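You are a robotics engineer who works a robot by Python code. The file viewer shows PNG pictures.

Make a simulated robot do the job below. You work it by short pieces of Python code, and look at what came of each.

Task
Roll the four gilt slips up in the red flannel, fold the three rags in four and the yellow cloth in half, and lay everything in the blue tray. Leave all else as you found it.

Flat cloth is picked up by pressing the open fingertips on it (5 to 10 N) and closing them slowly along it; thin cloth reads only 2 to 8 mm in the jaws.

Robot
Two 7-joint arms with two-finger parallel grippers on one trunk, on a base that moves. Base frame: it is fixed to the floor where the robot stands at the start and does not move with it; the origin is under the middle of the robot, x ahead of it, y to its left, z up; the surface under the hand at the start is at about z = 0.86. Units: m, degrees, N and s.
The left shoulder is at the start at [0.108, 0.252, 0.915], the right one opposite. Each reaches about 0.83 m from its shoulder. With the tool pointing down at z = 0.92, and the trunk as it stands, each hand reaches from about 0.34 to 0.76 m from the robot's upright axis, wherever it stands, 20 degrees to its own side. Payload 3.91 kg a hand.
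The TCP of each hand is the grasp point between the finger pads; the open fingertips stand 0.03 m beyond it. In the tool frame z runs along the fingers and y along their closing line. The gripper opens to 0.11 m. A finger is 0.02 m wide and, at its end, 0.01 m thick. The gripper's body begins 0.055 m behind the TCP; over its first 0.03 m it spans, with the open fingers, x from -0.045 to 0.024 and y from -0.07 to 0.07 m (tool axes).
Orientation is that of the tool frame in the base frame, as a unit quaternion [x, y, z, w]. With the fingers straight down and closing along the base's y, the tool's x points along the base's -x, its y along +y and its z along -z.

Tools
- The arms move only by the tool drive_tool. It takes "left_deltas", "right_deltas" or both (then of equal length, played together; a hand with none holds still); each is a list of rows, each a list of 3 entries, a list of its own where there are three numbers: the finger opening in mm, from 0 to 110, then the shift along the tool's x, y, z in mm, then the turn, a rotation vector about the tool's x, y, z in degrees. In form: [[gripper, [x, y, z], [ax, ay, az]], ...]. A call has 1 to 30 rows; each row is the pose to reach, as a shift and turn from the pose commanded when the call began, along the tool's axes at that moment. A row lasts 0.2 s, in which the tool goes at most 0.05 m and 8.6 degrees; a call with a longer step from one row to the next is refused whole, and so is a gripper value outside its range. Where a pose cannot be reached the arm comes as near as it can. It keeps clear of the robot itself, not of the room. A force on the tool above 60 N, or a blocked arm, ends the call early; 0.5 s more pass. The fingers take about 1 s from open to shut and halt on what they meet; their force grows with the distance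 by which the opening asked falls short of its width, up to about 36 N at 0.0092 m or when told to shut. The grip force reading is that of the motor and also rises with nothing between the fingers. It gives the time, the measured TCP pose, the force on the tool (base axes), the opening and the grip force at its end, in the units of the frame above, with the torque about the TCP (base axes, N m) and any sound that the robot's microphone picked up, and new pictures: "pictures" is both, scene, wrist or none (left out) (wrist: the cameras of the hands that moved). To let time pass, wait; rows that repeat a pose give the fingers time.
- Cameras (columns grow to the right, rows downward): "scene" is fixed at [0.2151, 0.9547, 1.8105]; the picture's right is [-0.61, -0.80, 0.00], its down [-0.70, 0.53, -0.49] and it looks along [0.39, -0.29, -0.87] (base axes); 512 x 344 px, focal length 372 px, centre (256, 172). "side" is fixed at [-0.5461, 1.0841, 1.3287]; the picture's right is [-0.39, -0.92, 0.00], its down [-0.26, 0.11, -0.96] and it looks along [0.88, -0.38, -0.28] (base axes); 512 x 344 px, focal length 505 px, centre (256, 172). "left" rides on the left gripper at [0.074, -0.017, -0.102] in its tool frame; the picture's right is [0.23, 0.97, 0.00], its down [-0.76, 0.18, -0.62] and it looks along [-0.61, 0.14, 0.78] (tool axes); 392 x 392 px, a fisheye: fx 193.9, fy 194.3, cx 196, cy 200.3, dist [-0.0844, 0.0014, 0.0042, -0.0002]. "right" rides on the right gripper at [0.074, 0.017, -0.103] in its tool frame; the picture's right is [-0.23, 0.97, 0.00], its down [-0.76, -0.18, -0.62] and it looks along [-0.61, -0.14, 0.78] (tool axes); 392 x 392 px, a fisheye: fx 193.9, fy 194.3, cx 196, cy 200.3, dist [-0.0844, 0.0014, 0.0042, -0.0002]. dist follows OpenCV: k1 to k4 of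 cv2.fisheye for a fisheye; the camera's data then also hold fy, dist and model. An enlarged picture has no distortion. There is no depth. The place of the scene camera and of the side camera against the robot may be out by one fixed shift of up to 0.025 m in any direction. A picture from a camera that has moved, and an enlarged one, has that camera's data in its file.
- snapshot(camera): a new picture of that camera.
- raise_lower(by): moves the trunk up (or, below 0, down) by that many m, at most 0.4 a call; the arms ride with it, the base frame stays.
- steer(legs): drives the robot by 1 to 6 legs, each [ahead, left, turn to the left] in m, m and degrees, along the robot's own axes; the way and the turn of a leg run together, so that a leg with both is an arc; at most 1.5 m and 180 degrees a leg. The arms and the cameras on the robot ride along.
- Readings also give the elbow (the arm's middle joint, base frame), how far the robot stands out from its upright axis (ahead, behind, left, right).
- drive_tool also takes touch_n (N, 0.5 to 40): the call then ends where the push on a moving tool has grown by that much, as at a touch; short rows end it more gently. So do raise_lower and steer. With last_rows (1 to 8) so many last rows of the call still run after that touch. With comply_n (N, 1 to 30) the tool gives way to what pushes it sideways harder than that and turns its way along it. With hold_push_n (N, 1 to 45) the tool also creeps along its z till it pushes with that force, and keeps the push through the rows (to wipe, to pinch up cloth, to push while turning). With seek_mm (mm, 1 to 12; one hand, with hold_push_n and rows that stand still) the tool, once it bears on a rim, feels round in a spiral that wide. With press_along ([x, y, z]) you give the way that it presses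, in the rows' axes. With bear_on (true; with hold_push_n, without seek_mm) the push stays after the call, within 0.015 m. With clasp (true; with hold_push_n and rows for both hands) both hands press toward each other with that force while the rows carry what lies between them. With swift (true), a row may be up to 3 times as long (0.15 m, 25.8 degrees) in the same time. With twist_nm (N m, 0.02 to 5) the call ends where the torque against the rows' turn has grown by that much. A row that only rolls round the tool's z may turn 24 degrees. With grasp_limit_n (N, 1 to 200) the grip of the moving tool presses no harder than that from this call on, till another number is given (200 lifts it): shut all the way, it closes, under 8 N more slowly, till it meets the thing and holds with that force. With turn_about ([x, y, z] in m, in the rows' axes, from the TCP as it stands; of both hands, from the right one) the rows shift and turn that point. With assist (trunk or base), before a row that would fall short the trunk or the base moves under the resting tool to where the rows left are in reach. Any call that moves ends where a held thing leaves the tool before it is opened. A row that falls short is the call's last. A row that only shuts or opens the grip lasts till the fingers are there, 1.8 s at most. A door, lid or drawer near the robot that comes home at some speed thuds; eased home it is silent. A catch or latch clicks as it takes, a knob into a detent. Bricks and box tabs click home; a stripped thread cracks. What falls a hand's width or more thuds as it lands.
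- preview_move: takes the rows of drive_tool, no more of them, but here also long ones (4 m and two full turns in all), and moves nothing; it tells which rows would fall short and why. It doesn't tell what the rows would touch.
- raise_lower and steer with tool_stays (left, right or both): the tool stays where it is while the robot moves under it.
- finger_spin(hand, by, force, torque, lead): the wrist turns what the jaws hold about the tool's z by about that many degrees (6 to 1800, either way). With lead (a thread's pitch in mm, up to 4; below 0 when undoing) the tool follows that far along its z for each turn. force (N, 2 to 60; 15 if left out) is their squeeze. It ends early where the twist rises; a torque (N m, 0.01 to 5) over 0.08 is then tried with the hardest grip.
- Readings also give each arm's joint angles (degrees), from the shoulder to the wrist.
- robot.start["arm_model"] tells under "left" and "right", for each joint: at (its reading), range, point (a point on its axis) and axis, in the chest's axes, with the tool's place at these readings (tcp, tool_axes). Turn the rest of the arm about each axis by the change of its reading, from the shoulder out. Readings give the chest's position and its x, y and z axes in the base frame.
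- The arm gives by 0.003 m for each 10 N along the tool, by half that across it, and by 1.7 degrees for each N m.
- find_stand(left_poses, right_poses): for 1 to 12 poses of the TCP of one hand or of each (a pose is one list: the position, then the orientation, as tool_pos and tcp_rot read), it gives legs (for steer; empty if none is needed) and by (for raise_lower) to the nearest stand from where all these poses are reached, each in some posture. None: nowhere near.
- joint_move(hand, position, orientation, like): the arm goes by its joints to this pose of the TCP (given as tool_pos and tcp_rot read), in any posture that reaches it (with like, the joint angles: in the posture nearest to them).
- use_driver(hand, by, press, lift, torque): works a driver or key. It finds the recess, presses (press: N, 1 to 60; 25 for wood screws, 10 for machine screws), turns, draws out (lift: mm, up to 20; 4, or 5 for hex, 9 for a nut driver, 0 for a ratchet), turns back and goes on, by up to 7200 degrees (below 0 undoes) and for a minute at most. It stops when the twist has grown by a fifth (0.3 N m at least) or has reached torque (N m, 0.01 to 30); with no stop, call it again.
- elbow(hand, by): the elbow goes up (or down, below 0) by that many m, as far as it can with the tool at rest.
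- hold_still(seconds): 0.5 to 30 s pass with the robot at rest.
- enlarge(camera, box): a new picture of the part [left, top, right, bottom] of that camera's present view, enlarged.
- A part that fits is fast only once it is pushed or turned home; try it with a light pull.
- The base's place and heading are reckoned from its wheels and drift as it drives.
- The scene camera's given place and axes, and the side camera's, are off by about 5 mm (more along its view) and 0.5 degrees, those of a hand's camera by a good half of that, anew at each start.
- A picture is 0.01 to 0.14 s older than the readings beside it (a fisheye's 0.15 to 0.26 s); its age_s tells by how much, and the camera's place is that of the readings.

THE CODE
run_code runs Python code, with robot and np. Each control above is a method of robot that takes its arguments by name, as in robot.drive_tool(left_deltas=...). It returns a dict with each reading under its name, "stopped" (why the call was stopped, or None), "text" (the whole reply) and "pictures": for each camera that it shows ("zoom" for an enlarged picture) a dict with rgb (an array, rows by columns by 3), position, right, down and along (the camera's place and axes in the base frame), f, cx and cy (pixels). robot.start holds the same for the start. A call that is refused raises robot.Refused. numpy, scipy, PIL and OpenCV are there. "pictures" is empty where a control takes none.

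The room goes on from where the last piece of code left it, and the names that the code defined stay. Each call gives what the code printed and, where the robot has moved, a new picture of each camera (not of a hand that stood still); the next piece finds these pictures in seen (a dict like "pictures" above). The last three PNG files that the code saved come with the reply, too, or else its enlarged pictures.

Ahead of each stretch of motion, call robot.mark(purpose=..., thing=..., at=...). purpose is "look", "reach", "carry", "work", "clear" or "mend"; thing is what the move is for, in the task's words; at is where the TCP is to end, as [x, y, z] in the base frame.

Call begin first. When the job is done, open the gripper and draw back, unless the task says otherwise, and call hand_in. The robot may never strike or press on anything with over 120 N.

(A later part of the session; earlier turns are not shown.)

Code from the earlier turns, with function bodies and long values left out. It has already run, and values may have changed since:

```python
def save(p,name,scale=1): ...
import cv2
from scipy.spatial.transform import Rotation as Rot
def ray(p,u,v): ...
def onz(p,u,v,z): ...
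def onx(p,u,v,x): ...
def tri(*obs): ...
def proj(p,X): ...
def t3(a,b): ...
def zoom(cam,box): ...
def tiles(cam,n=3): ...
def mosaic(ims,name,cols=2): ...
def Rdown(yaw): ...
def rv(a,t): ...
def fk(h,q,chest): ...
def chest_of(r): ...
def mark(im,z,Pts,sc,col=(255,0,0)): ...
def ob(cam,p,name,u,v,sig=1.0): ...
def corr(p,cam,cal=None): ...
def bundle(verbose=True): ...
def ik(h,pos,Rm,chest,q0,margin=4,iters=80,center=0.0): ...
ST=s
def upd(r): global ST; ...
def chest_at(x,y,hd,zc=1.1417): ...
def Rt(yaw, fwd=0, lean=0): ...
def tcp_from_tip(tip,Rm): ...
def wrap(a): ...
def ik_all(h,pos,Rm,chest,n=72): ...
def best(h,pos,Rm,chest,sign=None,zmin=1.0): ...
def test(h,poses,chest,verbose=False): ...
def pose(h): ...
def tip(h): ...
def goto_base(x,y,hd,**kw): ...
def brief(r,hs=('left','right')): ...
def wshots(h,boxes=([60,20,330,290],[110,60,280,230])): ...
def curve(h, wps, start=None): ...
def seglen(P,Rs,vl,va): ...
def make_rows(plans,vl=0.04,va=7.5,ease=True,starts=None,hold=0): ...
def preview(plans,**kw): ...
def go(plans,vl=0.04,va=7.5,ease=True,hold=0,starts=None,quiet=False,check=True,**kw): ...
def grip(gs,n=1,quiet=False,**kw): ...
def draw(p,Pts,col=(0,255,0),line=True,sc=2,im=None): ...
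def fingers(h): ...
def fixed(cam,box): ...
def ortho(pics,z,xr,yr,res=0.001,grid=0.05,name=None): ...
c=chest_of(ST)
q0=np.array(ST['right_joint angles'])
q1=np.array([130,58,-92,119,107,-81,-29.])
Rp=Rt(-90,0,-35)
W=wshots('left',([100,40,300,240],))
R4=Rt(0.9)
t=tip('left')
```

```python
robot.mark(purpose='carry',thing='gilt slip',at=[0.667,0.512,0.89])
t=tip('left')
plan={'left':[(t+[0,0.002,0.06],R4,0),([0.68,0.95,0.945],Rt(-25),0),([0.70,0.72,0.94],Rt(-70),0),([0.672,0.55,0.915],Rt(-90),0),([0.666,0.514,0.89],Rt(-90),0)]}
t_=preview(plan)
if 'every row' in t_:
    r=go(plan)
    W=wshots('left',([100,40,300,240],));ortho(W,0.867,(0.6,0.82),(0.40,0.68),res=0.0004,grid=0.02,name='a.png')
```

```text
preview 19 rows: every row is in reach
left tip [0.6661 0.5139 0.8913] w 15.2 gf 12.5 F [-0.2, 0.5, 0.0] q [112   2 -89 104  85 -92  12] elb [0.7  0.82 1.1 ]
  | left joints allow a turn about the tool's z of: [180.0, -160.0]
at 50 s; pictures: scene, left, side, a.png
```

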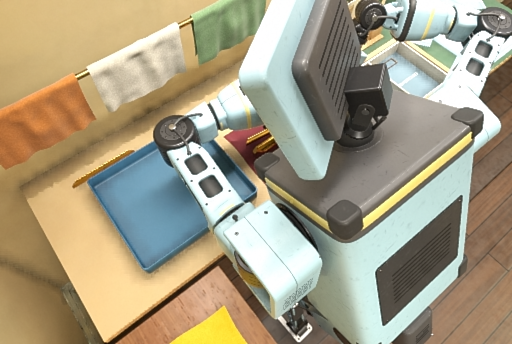

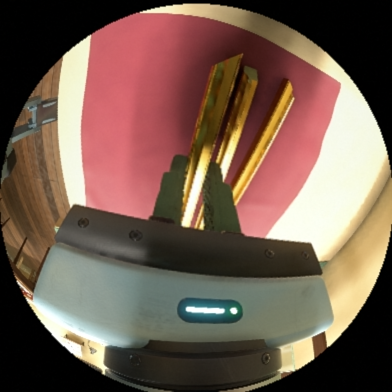

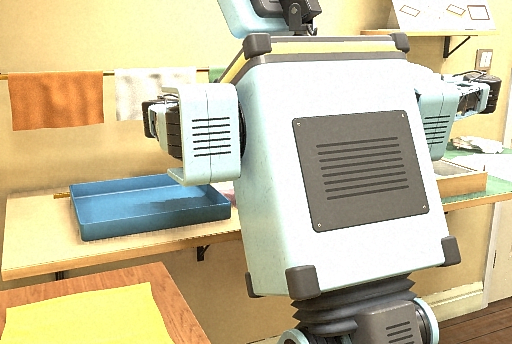

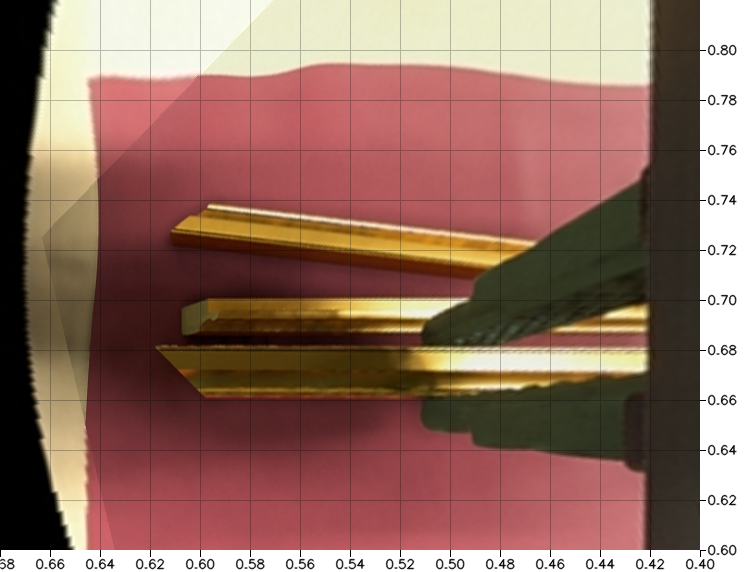

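```python
Rv=Rt(-90)
go({'left':[([0.6635,0.510,0.870],Rv,0)]},vl=0.012,quiet=True)
r=go({'left':[([0.6635,0.510,0.854],Rv,0)]},vl=0.004,touch_n=1.5)
t=tip('left')
robot.mark(purpose='clear',thing='gilt slip',at=[0.66,0.51,0.93])
go({'left':[(t+[-0.0015,0,0.002],Rv,21)]},hold=2,quiet=True)
robot.mark(purpose='reach',thing='gilt slip',at=[0.91,1.05,0.89])
R3=Rt(-89.2,11,-25)
plan={'left':[(t+[-0.002,0,0.035],Rv,24),([0.70,0.62,0.935],Rt(-90,3,-5),30),([0.82,0.92,0.94],Rt(-90,12,-18),30),([0.885,1.045,0.925],Rt(-89.2,14,-25),30),([0.910,1.06,0.892],Rt(-89.2,14,-25),30)]}
if 'every row' in preview(plan):
    r=go(plan)
    W=wshots('left',([100,40,300,240],));ortho(W,0.868,(0.84,0.98),(0.94,1.16),res=0.0003,grid=0.01,name='a.png')
    WR=wshots('right',([140,30,270,160],));ortho(WR,0.867,(0.52,0.82),(0.36,0.68),res=0.0005,grid=0.02,name='b.png')
```

```text
STOPPED stopped in row 5 (left hand): the force on the tool changed by as much as was asked; the commanded pose now lies on the row's line, as far along as the tool got
left tip [0.6633 0.5096 0.8579] w 15.2 gf 12.5 F [-0.6, 0.4, 0.3] q [109   1 -92 103  81 -90  12] elb [0.7  0.82 1.08]
  | left joints allow a turn about the tool's z of: [180.0, -170.0]
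  | stopped in row 5 (left hand): the force on the tool changed by as much as was asked; the commanded pose now lies on the row's line, as far along as the tool got
preview 18 rows: every row is in reach
left tip [0.9054 1.0583 0.9093] w 30.0 gf 0.0 F [-7.4, -3.0, 38.0] q [117  55 -95  85  62 -87 -54] elb [0.58 1.1  1.13]
  | left joints allow a turn about the tool's z of: [120.0, -230.0]
at 58 s; pictures: scene, right, left, side, a.png, b.png
```

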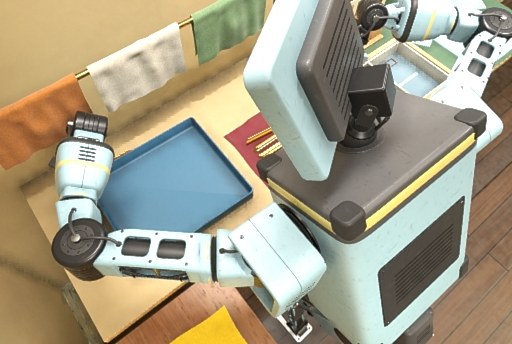

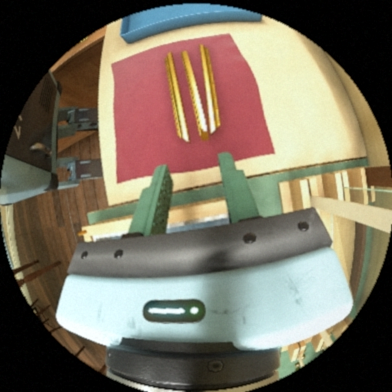

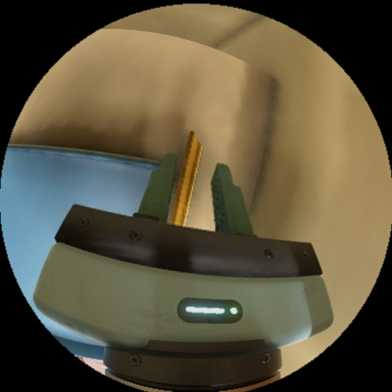

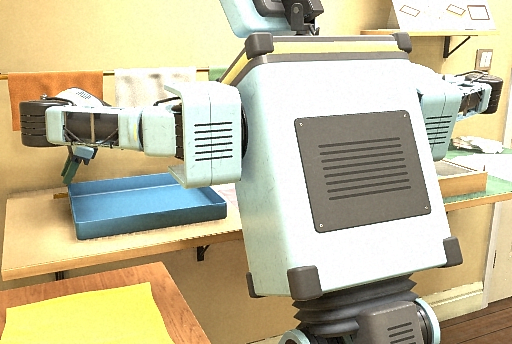

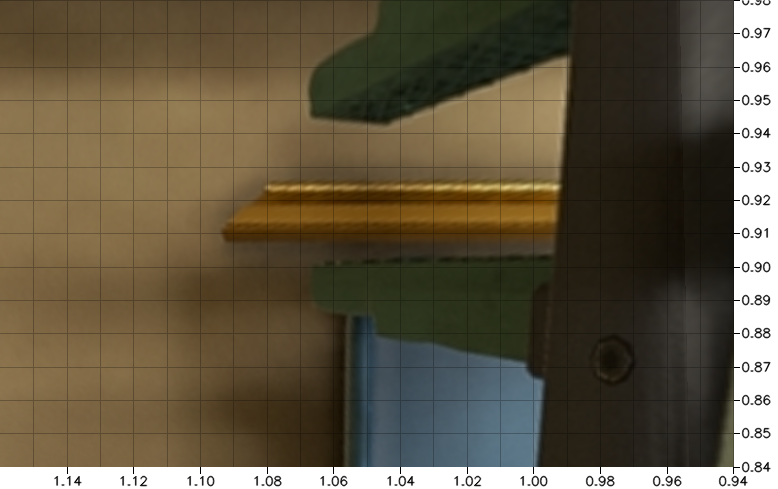

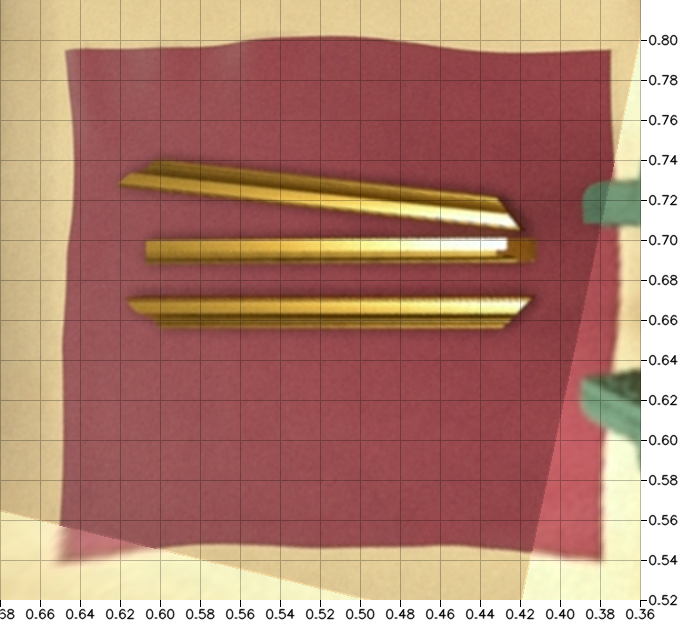

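```python
robot.mark(purpose='mend',thing='gilt slip',at=[0.915,1.05,0.94])
Rc=Rt(-89.2,14,-25);cmd=(tcp_from_tip([0.910,1.06,0.892],Rc),Rc)
r=go({'left':[([0.908,1.06,0.914],Rc,30),([0.916,1.066,0.916],Rt(-89.2,12,-25),28)]},starts={'left':cmd},vl=0.015,hold=1)
W=wshots('left',([100,40,300,240],));ortho(W,0.868,(0.84,0.98),(0.94,1.16),res=0.0003,grid=0.01,name='a.png');ortho(W,0.902,(0.84,0.98),(0.94,1.16),res=0.0003,grid=0.01,name='b.png')
ortho([fixed('scene',[70,100,270,280])],0.902,(0.52,0.95),(0.62,1.12),res=0.0007,grid=0.02,name='c.png')
```

```text
left tip [0.9137 1.0681 0.9144] w 27.4 gf 0.0 F [-0.6, -0.3, 0.3] q [117  54 -94  82  64 -88 -57] elb [0.59 1.09 1.13]
  | left joints allow a turn about the tool's z of: [120.0, -240.0]
at 59 s; pictures: scene, right, left, side, a.png, b.png, c.png
```

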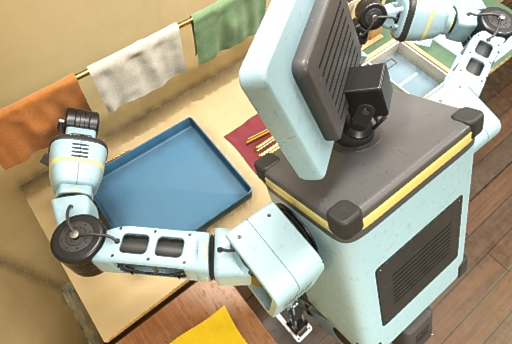

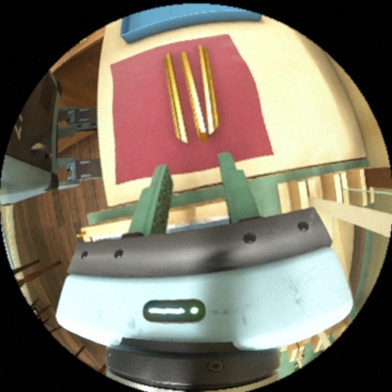

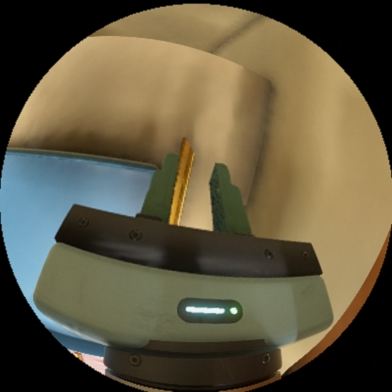

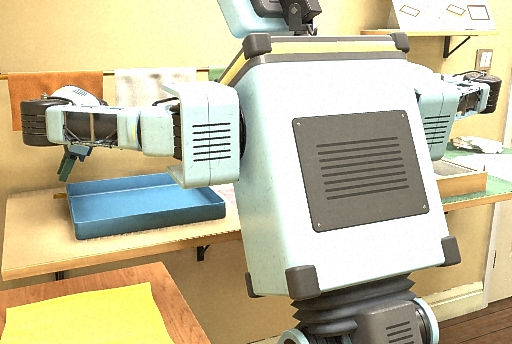

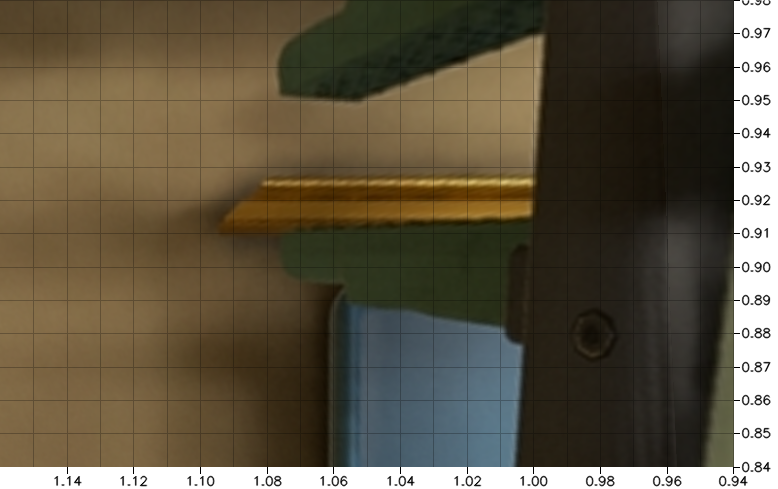

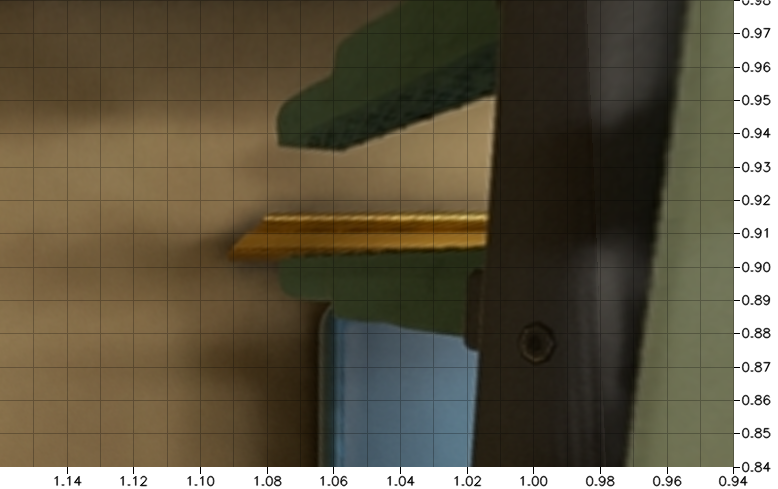

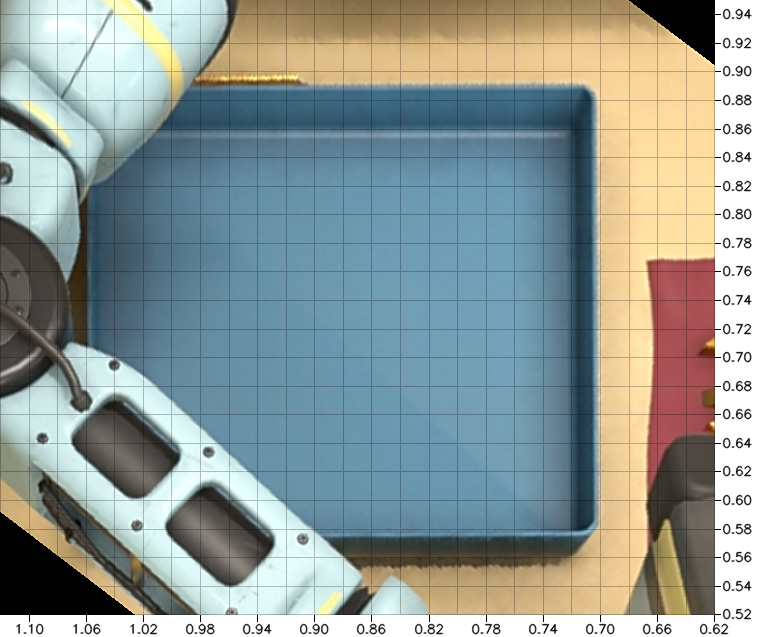

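```python
robot.mark(purpose='reach',thing='gilt slip',at=[0.913,1.079,0.89])
R3=Rt(-89.5,10,8)
go({'left':[([0.912,1.080,0.912],R3,26)]},quiet=True)
r=go({'left':[([0.9175,1.0745,0.872],R3,26),([0.919,1.074,0.854],R3,26)]},vl=0.008,touch_n=2.5)
W=wshots('left',([130,100,270,240],));save(W[1],'b.png',2)
```

```text
STOPPED stopped in row 9 (left hand): the force on the tool changed by as much as was asked; the commanded pose now lies on the row's line, as far along as the tool got
left tip [0.9178 1.0741 0.8604] w 27.4 gf 0.1 F [-0.3, -0.2, 0.8] q [107  56 -84  61  94 -75 -87] elb [0.57 1.1  1.1 ]
  | left joints allow a turn about the tool's z of: [80.0, -260.0]
  | stopped in row 9 (left hand): the force on the tool changed by as much as was asked; the commanded pose now lies on the row's line, as far along as the tool got
at 64 s; pictures: scene, left, side, b.png
```

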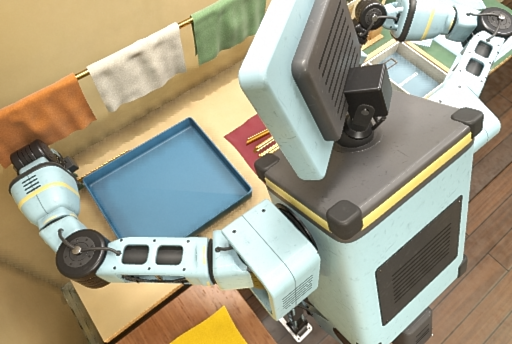

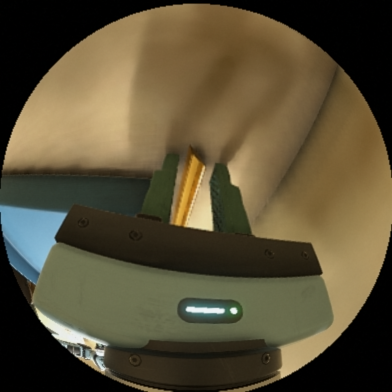

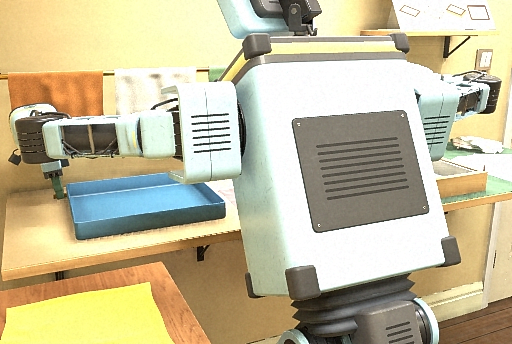

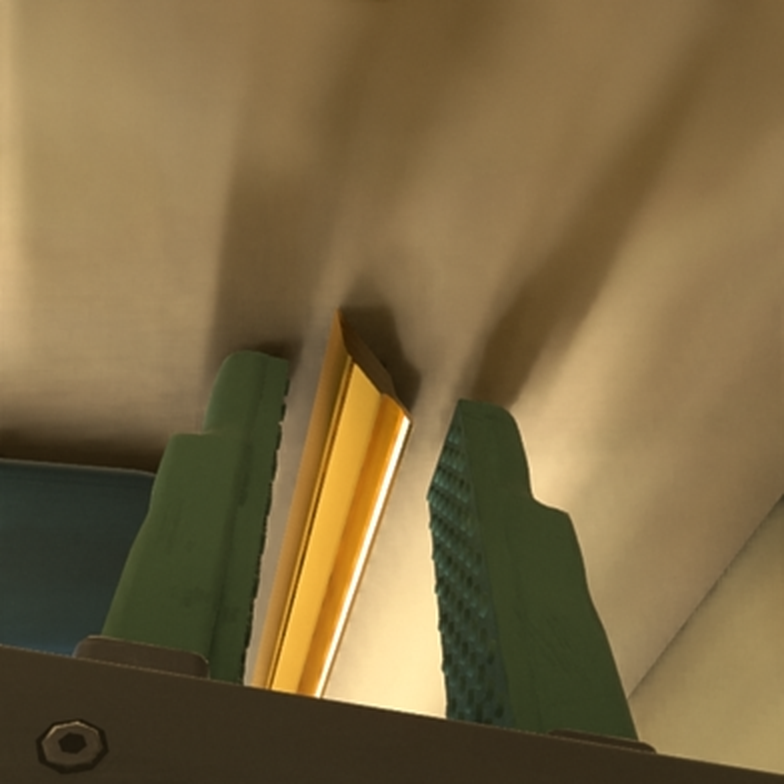

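```python
t=tip('left');R3=Rt(-89.5,9,6)
go({'left':[([0.9185,1.072,t[2]-0.0005],R3,19)]},quiet=True,grasp_limit_n=20)
r=grip({'left':0},grasp_limit_n=20);ZP3=tip('left');zA=zoom('left',[130,100,270,240])
robot.mark(purpose='carry',thing='gilt slip',at=[0.64,0.59,0.89])
r=go({'left':[(ZP3+[0,0,0.02],Rt(-89.5,13,6),0),([0.915,1.07,0.925],Rt(-89.5,22,6),0),([0.87,1.04,0.945],Rt(-89.5,20,6),0)]},vl=0.025)
mosaic([cv2.resize(p['rgb'],None,fx=2,fy=2) for p in (zA,zoom('left',[130,100,270,240]))],'b.png');save(zoom('scene',[60,110,200,220]),'c.png',2)
```

```text
left tip [0.919  1.0724 0.8603] w 15.2 gf 18.0 F [0.2, 0.3, 0.4] q [108  56 -84  62  92 -76 -85] elb [0.58 1.1  1.1 ]
  | left joints allow a turn about the tool's z of: [80.0, -250.0]
left tip [0.8703 1.0394 0.9441] w 15.2 gf 17.2 F [0.6, 0.0, 0.1] q [111  72 -79  93  87 -75 -69] elb [0.5  1.14 1.12]
  | left joints allow a turn about the tool's z of: [100.0, -240.0]
at 69 s; pictures: scene, left, side, b.png, c.png
```

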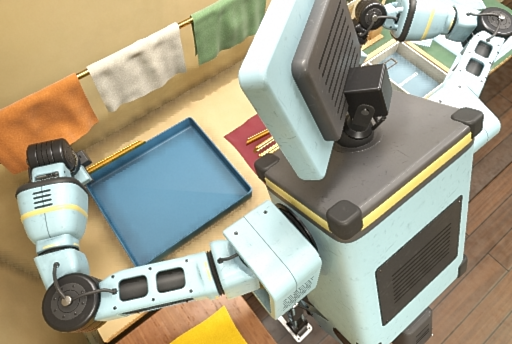

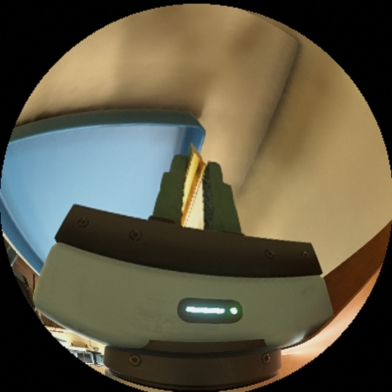

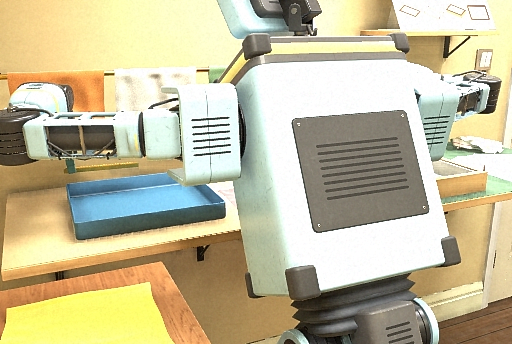

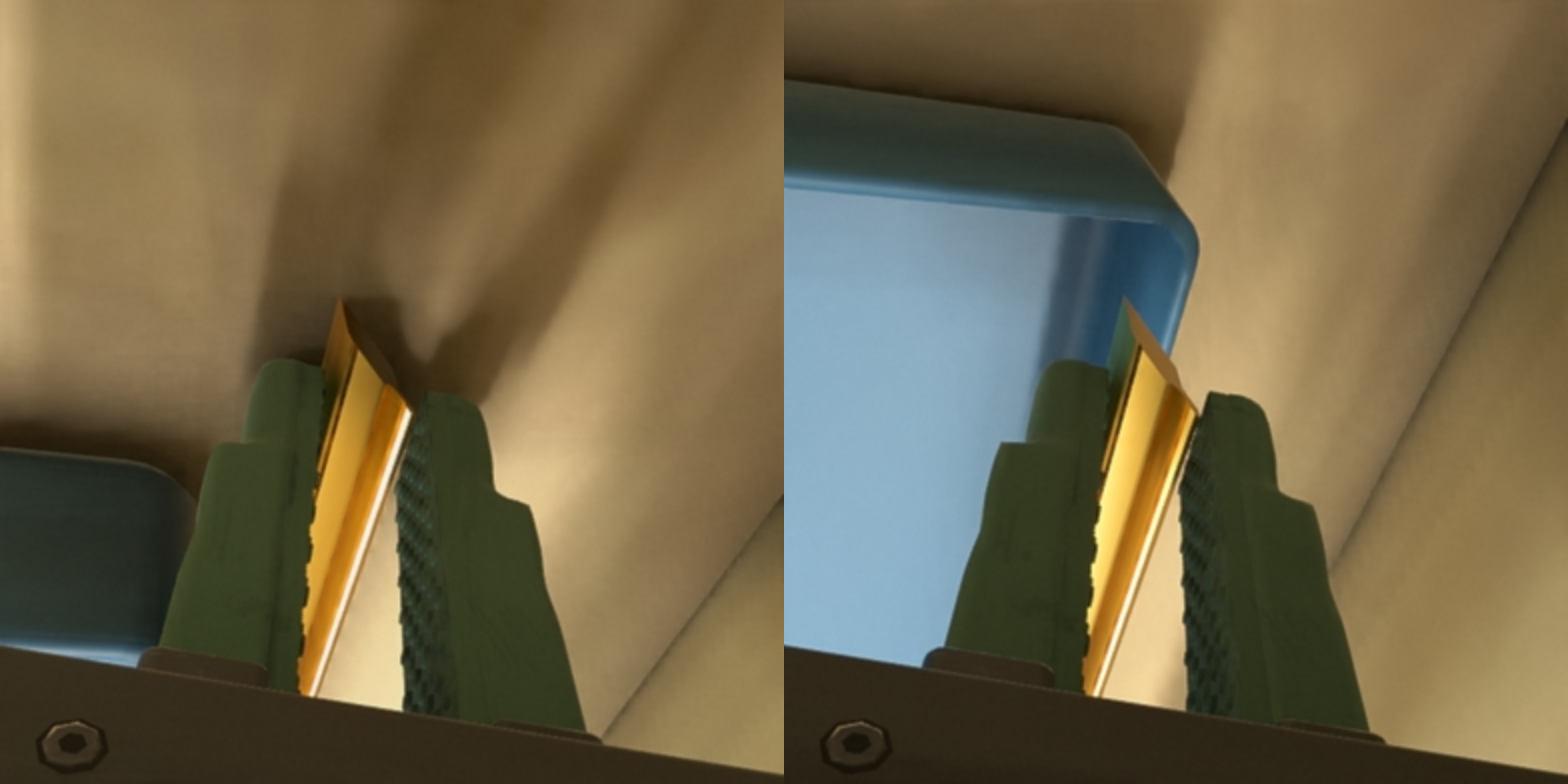

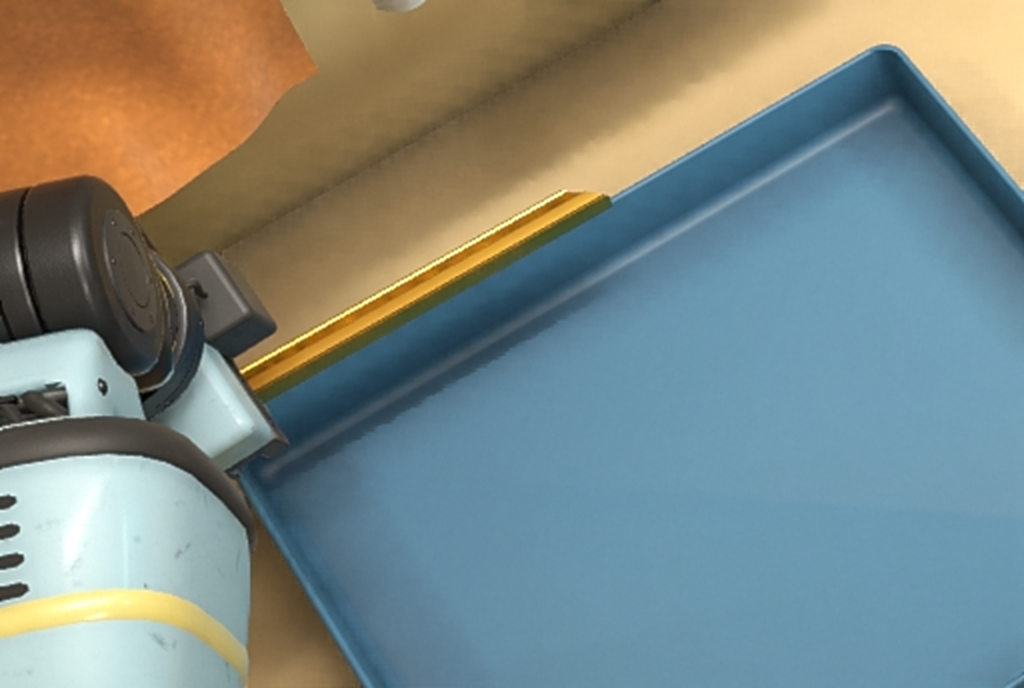

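```python
Rm=Rt(-90,2,6)
plan={'left':[([0.76,0.85,0.95],Rt(-90,10,6),0),([0.69,0.64,0.935],Rm,0),([0.6785,0.588,0.895],Rm,0)]}
if 'every row' in preview(plan):
    r=go(plan)
    W=wshots('left',([100,40,300,240],));ortho(W,0.869,(0.6,0.82),(0.46,0.68),res=0.0004,grid=0.01,name='a.png')
    WR=wshots('right',([140,10,270,160],));save(WR[1],'b.png',2)
```

```text
preview 14 rows: every row is in reach
left tip [0.677  0.5883 0.8946] w 15.2 gf 17.6 F [0.1, 0.5, 0.0] q [112  19 -89 119  83 -86  10] elb [0.69 0.92 1.11]
  | left joints allow a turn about the tool's z of: [180.0, -170.0]
at 72 s; pictures: scene, left, side, a.png, b.png
```

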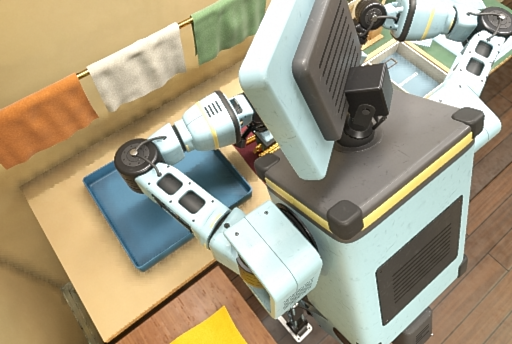

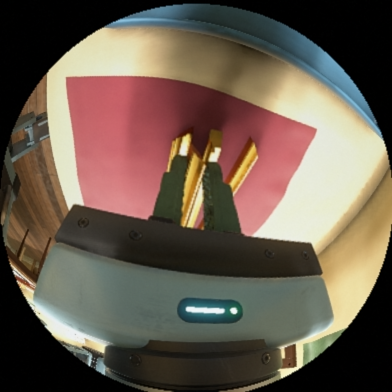

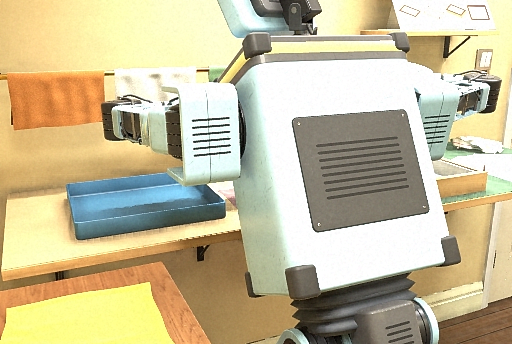

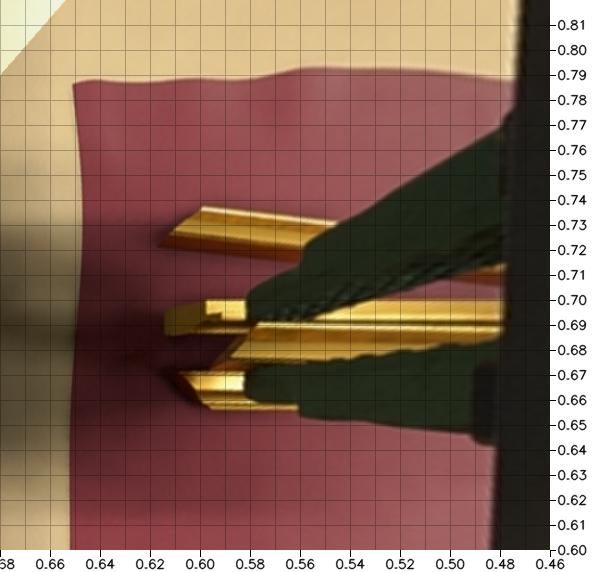

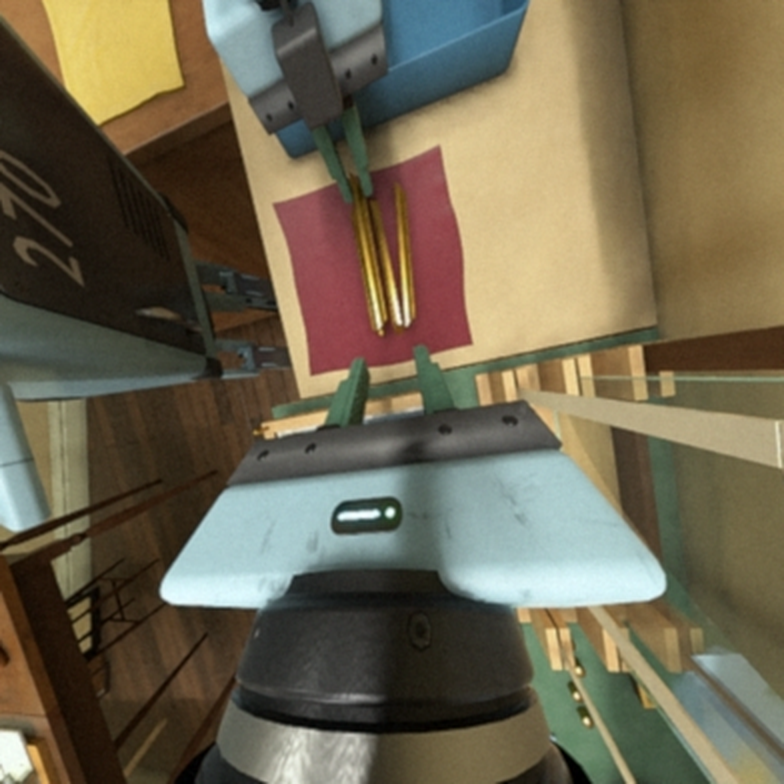

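```python
z=corr(zoom('right',[160,60,240,150]),'right');save(z,'b.png',2.5)
ortho([z],0.899,(0.62,0.76),(0.38,0.62),res=0.0003,grid=0.01,name='a.png')
```

```text
at 72 s; pictures: b.png, a.png
```

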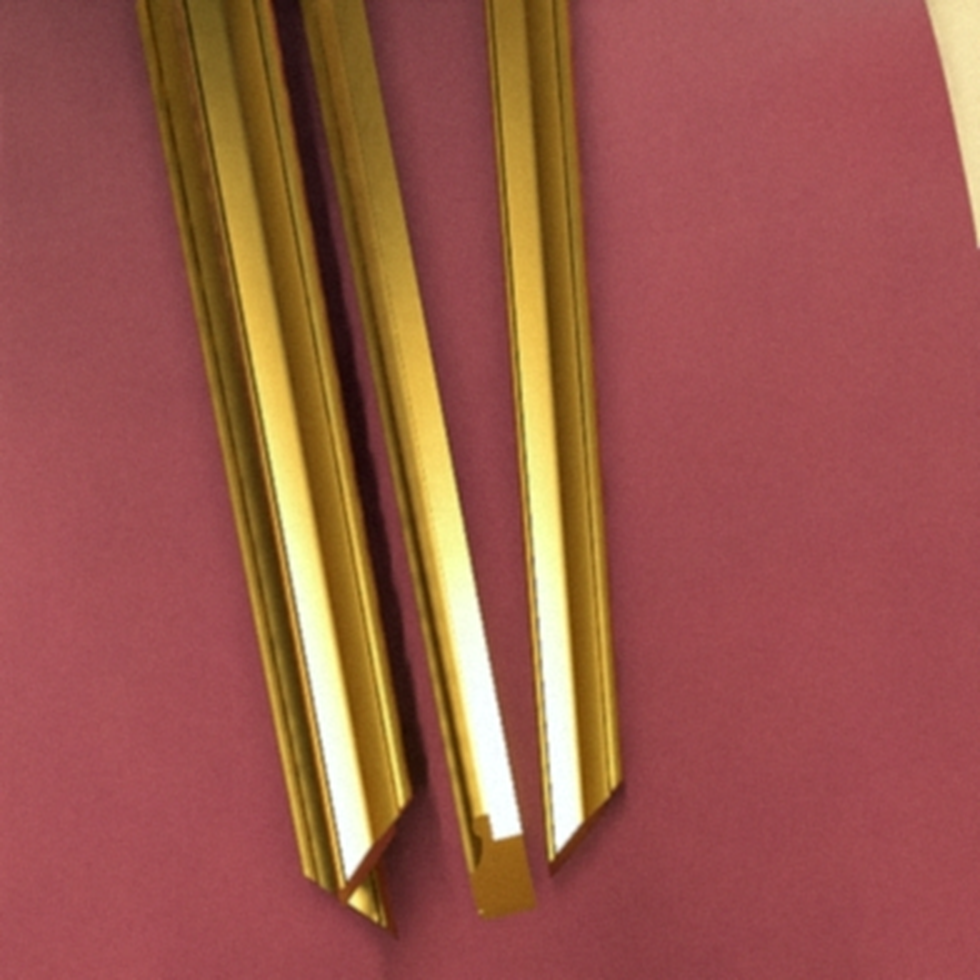

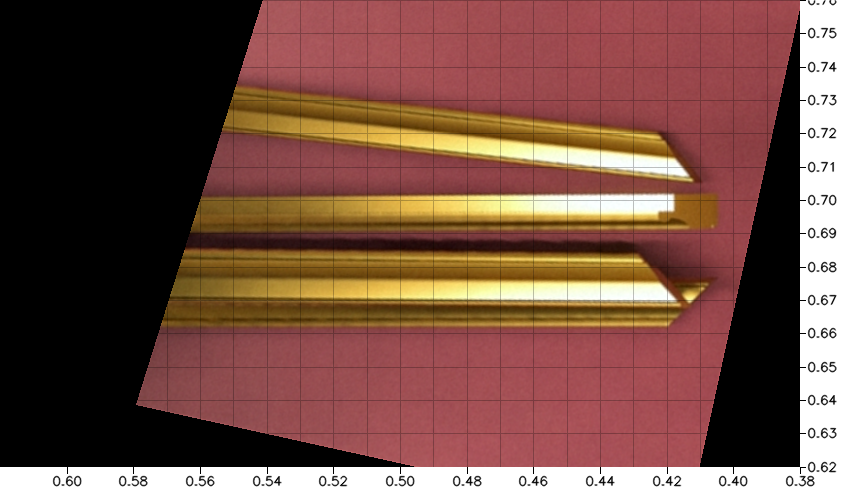

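```python
r=go({'left':[([0.680,0.591,0.876],Rm,0)]},vl=0.008,touch_n=2)
t=tip('left')
go({'left':[(t+[0,0,0.001],Rm,26)]},hold=2,quiet=True)
robot.mark(purpose='work',thing='gilt slips',at=[0.694,0.51,0.892])
Rv=Rt(-90)
r=go({'left':[(t+[0.002,-0.005,0.018],Rm,45),([0.693,0.52,0.90],Rv,90),([0.694,0.508,0.89],Rv,96)]},vl=0.02,hold=1)
W=wshots('left',([100,40,300,240],));ortho(W,0.868,(0.6,0.82),(0.42,0.68),res=0.0004,grid=0.01,name='a.png')
```

```text
left tip [0.6801 0.5913 0.8765] w 15.2 gf 17.1 F [-0.2, 0.4, -0.2] q [110  20 -91 118  80 -85   9] elb [0.69 0.92 1.1 ]
  | left joints allow a turn about the tool's z of: [180.0, -170.0]
left tip [0.6943 0.5079 0.8899] w 96.2 gf 0.0 F [0.3, 0.4, 0.1] q [114   1 -91  98  86 -90   7] elb [0.7  0.82 1.11]
  | left joints allow a turn about the tool's z of: [170.0, -170.0]
at 76 s; pictures: scene, left, side, a.png
```

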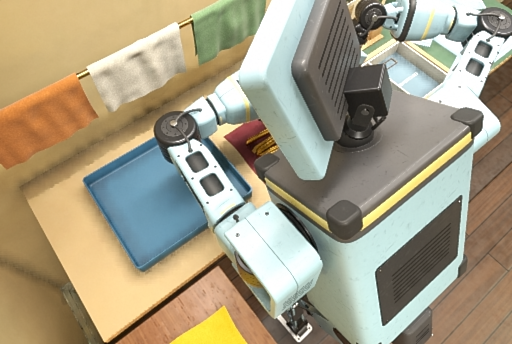

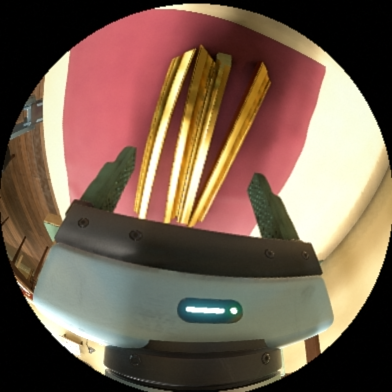

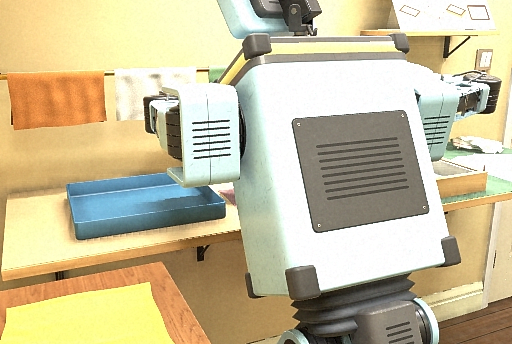

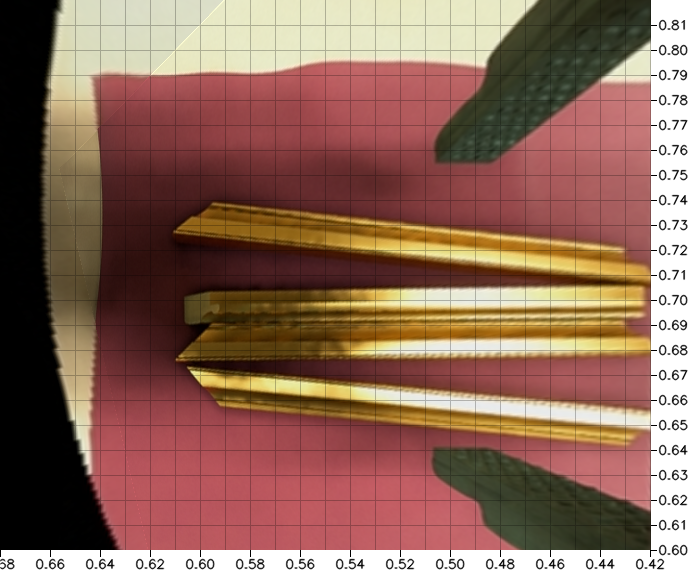

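```python
r=go({'left':[([0.690,0.508,0.8625],Rv,96)]},vl=0.012,quiet=True)
r=go({'left':[([0.688,0.508,0.8625],Rv,80),([0.686,0.508,0.8625],Rv,64),([0.685,0.508,0.8625],Rv,52)]},vl=0.001,grasp_limit_n=6,hold=3)
W=wshots('left',([100,40,300,240],));ortho(W,0.868,(0.6,0.82),(0.42,0.68),res=0.0004,grid=0.01,name='a.png')
z=corr(zoom('right',[160,60,240,150]),'right');save(z,'b.png',2)
```

```text
left tip [0.686  0.5082 0.8629] w 59.2 gf 6.9 F [0.0, 0.3, 0.5] q [111   1 -93  99  84 -88   8] elb [0.7  0.82 1.1 ]
  | left joints allow a turn about the tool's z of: [180.0, -170.0]
at 87 s; pictures: scene, left, side, a.png, b.png
```

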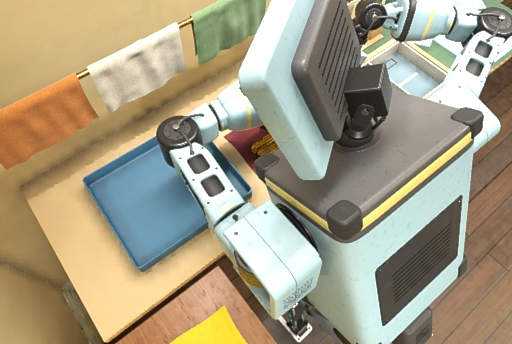

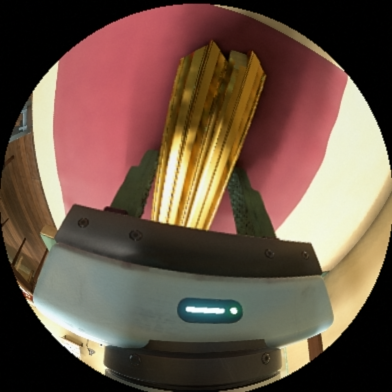

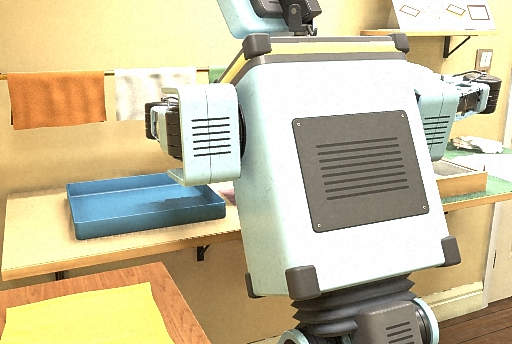

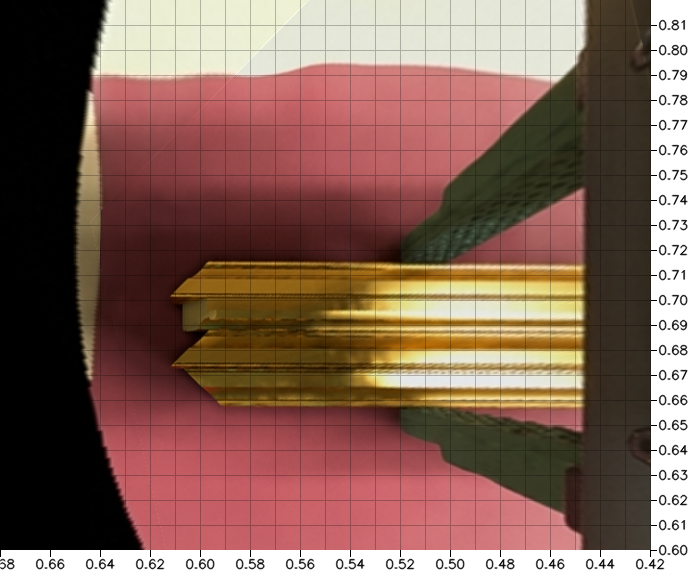

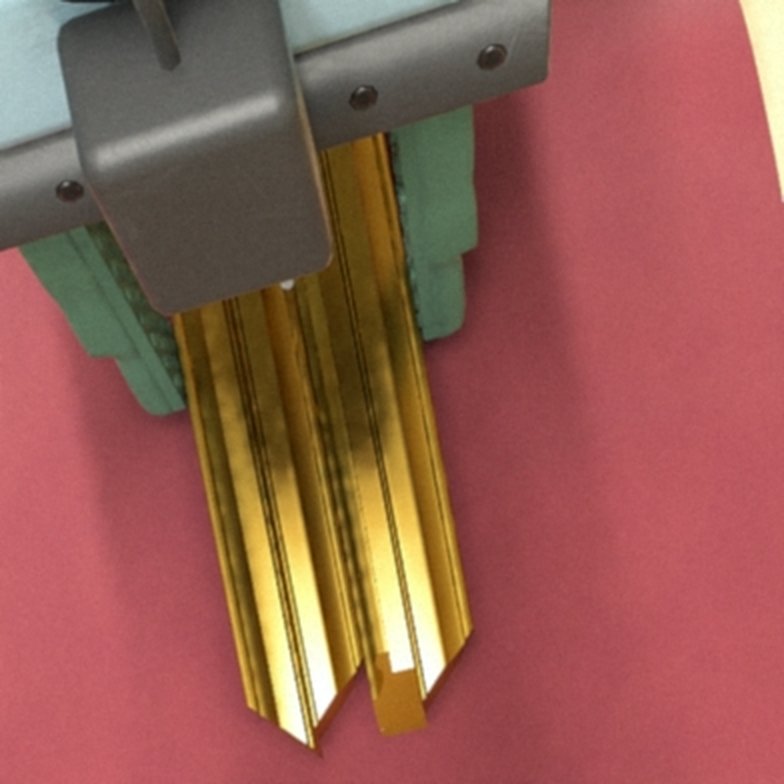

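```python
robot.mark(purpose='carry',thing='gilt slips',at=[0.715,0.506,0.893])
t=tip('left')
r=go({'left':[(t+[0.003,0,0.004],Rv,52),([0.712,0.506,t[2]+0.004],Rv,52),([0.715,0.506,t[2]-0.0003],Rv,52)]},vl=0.008)
robot.mark(purpose='clear',thing='gilt slips',at=[0.74,0.60,0.98])
t=tip('left')
go({'left':[(t+[0,0,0.001],Rv,72)]},hold=1,quiet=True,grasp_limit_n=200)
r=go({'left':[(t+[0,0.003,0.035],Rv,72),([0.75,0.60,0.95],Rv,40)]})
W=wshots('left',([100,40,300,240],));ortho(W,0.868,(0.6,0.82),(0.42,0.68),res=0.0004,grid=0.01,name='a.png')
```

```text
left tip [0.713  0.505  0.8661] w 52.2 gf 1.2 F [-2.7, 0.7, 8.5] q [111   1 -92  93  85 -88   2] elb [0.7  0.81 1.1 ]
  | left joints allow a turn about the tool's z of: [170.0, -170.0]
left tip [0.7488 0.6008 0.9503] w 39.6 gf 0.2 F [0.1, 0.3, 0.3] q [118  17 -85 102  92 -94  -4] elb [0.7  0.9  1.14]
  | left joints allow a turn about the tool's z of: [160.0, -210.0]
at 92 s; pictures: scene, left, side, a.png
```

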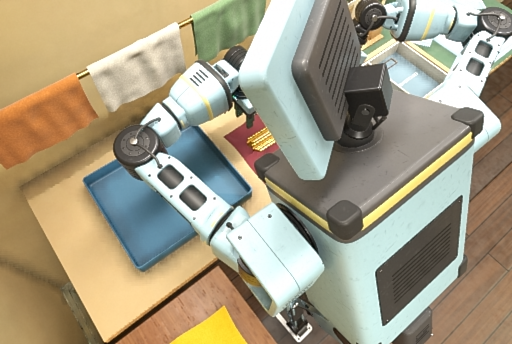

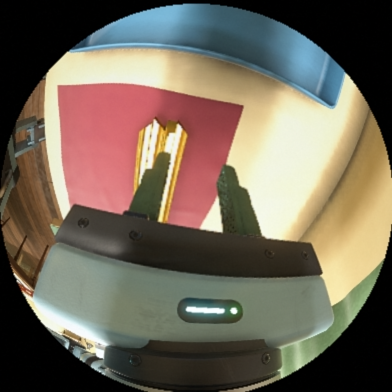

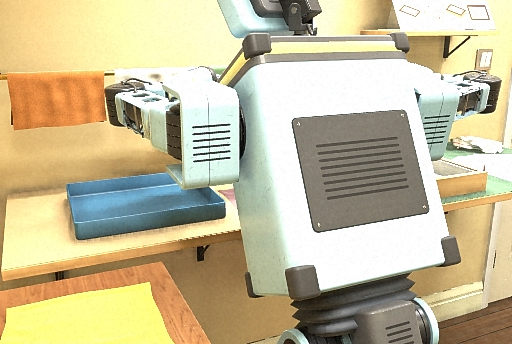

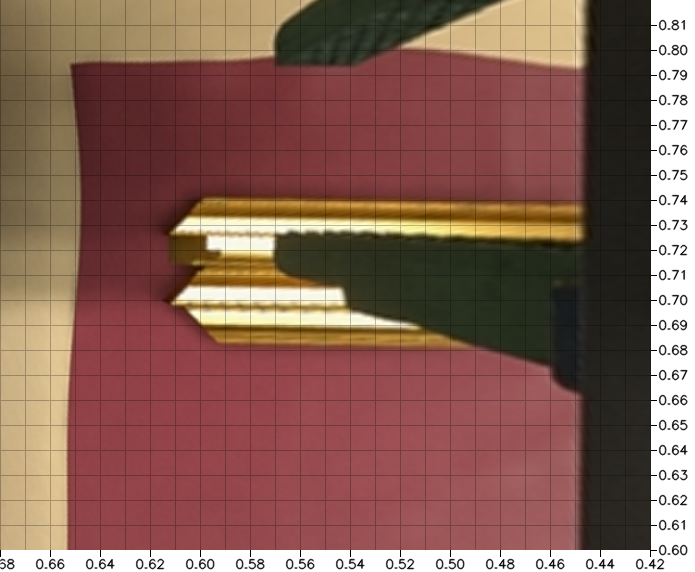

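```python
robot.mark(purpose='reach',thing='red flannel',at=[0.78,0.425,0.89])
r=goto_base(0.24,0.511,0.0,tool_stays='left');
r=upd(robot.raise_lower(by=0.05,tool_stays='both'));brief(r);print(ST['robot x, y, heading'],ST['chest position'],ST['chest axes'])
c=chest_of(ST);q0=np.array(ST['right_joint angles'])
Rm=Rt(90);pp=tcp_from_tip([0.75,0.42,0.95],Rm)
Q,E,mg=ik_all('right',pp,Rm,c,36)
for q,e,m in zip(Q,E,mg):
    if m>15 and q[5]<0:print(q.round(0),e.round(2),round(m))
q1=best('right',pp,Rm,c,-1)[0]
for u in np.linspace(0,1,9):
    p,R,P,A=fk('right',q0+(q1-q0)*u,c);print('%.2f'%u,'tip',(p+0.03*R[:,2]).round(3),'cam',(p+R@[0.085,0.017,-0.11]).round(3),'wrist',P[5].round(3))
```

```text
left tip [0.7457 0.6023 0.95  ] w 39.6 gf 0.1 F [-0.3, 0.2, 0.4] q [108  25 -89  93  87 -89 -22] elb [0.6  0.88 1.17]
right tip [0.625  0.2842 0.9951] w 39.2 gf 0.1 F [0.3, -0.5, 0.2] q [ 120   75 -103  124  -64   60  -48] elb [ 0.41 -0.06  1.2 ]
[0.2416, 0.5092, -0.0] [0.2689, 0.5101, 1.1952] [[0.9324, 0.0024, -0.3615], [-0.0026, 1.0, 0.0], [0.3615, 0.0009, 0.9324]]
[100.  24. -77.  92.  80. -98. -24.] [0.6  0.15 1.13] 17
[107.  24. -88.  92.  86. -91. -23.] [0.6  0.15 1.17] 24
[115.  24. -98.  92.  93. -83. -23.] [0.6  0.15 1.2 ] 32
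[ 122.   23. -108.   92.  100.  -76.  -24.] [0.6  0.16 1.24] 39
[ 129.   20. -118.   92.  107.  -69.  -25.] [0.6  0.17 1.27] 29
[ 135.   16. -127.   92.  115.  -62.  -28.] [0.59 0.19 1.3 ] 20
0.00 tip [0.625 0.285 0.995] cam [0.643 0.274 1.158] wrist [0.626 0.158 1.175]
0.12 tip [0.659 0.365 1.053] cam [0.692 0.291 1.197] wrist [0.652 0.182 1.175]
0.25 tip [0.716 0.415 1.11 ] cam [0.748 0.292 1.215] wrist [0.675 0.208 1.174]
0.38 tip [0.786 0.435 1.14 ] cam [0.798 0.286 1.207] wrist [0.695 0.238 1.174]
0.50 tip [0.851 0.437 1.131] cam [0.831 0.279 1.176] wrist [0.713 0.27  1.173]
0.62 tip [0.888 0.429 1.086] cam [0.837 0.28  1.135] wrist [0.728 0.305 1.173]
0.75 tip [0.882 0.421 1.025] cam [0.816 0.289 1.099] wrist [0.739 0.342 1.172]
0.88 tip [0.832 0.417 0.972] cam [0.776 0.308 1.082] wrist [0.746 0.38  1.171]
1.00 tip [0.75 0.42 0.95] cam [0.733 0.335 1.09 ] wrist [0.75 0.42 1.17]
at 97 s; pictures: scene, right, left, side
```

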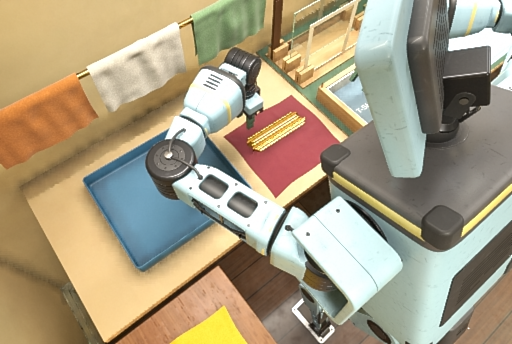

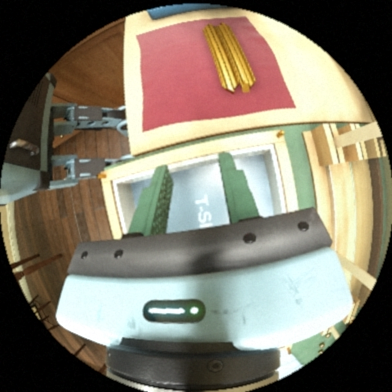

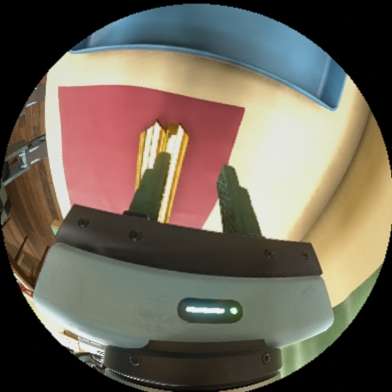

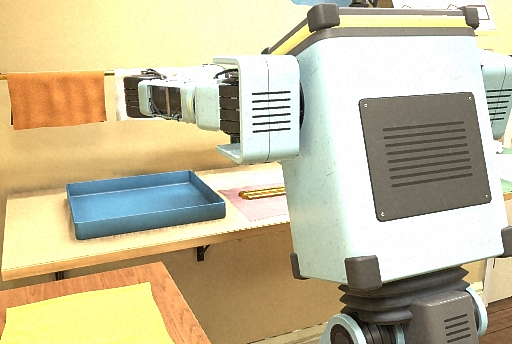

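```python
pp=tcp_from_tip([0.66,0.41,0.97],Rm);q1=best('right',pp,Rm,c,-1)[0];print(q1.round(0))
T=[]
for u in np.linspace(0,1,17):
    p,R,P,A=fk('right',q0+(q1-q0)*u,c);T.append(np.concatenate([p+0.03*R[:,2],p+R@[0.085,0.017,-0.11]]))
T=np.array(T);print(T.max(0),T.min(0))
if T[:,0].max()<0.84 and T[:,3].max()<0.79:
    r=upd(robot.joint_move(hand='right',position=[float(v) for v in pp],orientation=[float(v) for v in Rot.from_matrix(Rm).as_quat()],like=[float(v) for v in q1]));brief(r)
    WR=wshots('right',([100,40,300,240],));ortho(WR,0.86,(0.5,0.84),(0.32,0.6),res=0.0005,grid=0.02,name='a.png')
    W=wshots('left',([100,40,300,240],));ortho(W,0.86,(0.5,0.84),(0.44,0.72),res=0.0005,grid=0.02,name='b.png')
```

```text
[119.  31. -98. 114.  94. -83.  -8.]
[0.8193 0.4533 1.1623 0.7826 0.3249 1.2231] [0.6249 0.2845 0.97   0.6429 0.274  1.0936]
left tip [0.7457 0.602  0.9505] w 39.6 gf 0.1 F [0.0, 0.1, 0.2] q [108  25 -89  93  87 -89 -22] elb [0.6  0.88 1.17]
right tip [0.6603 0.4099 0.9702] w 39.2 gf 0.0 F [0.1, 0.2, -0.4] q [117  31 -97 113  94 -85  -8] elb [0.59 0.11 1.22]
at 101 s; pictures: scene, right, side, a.png, b.png
```

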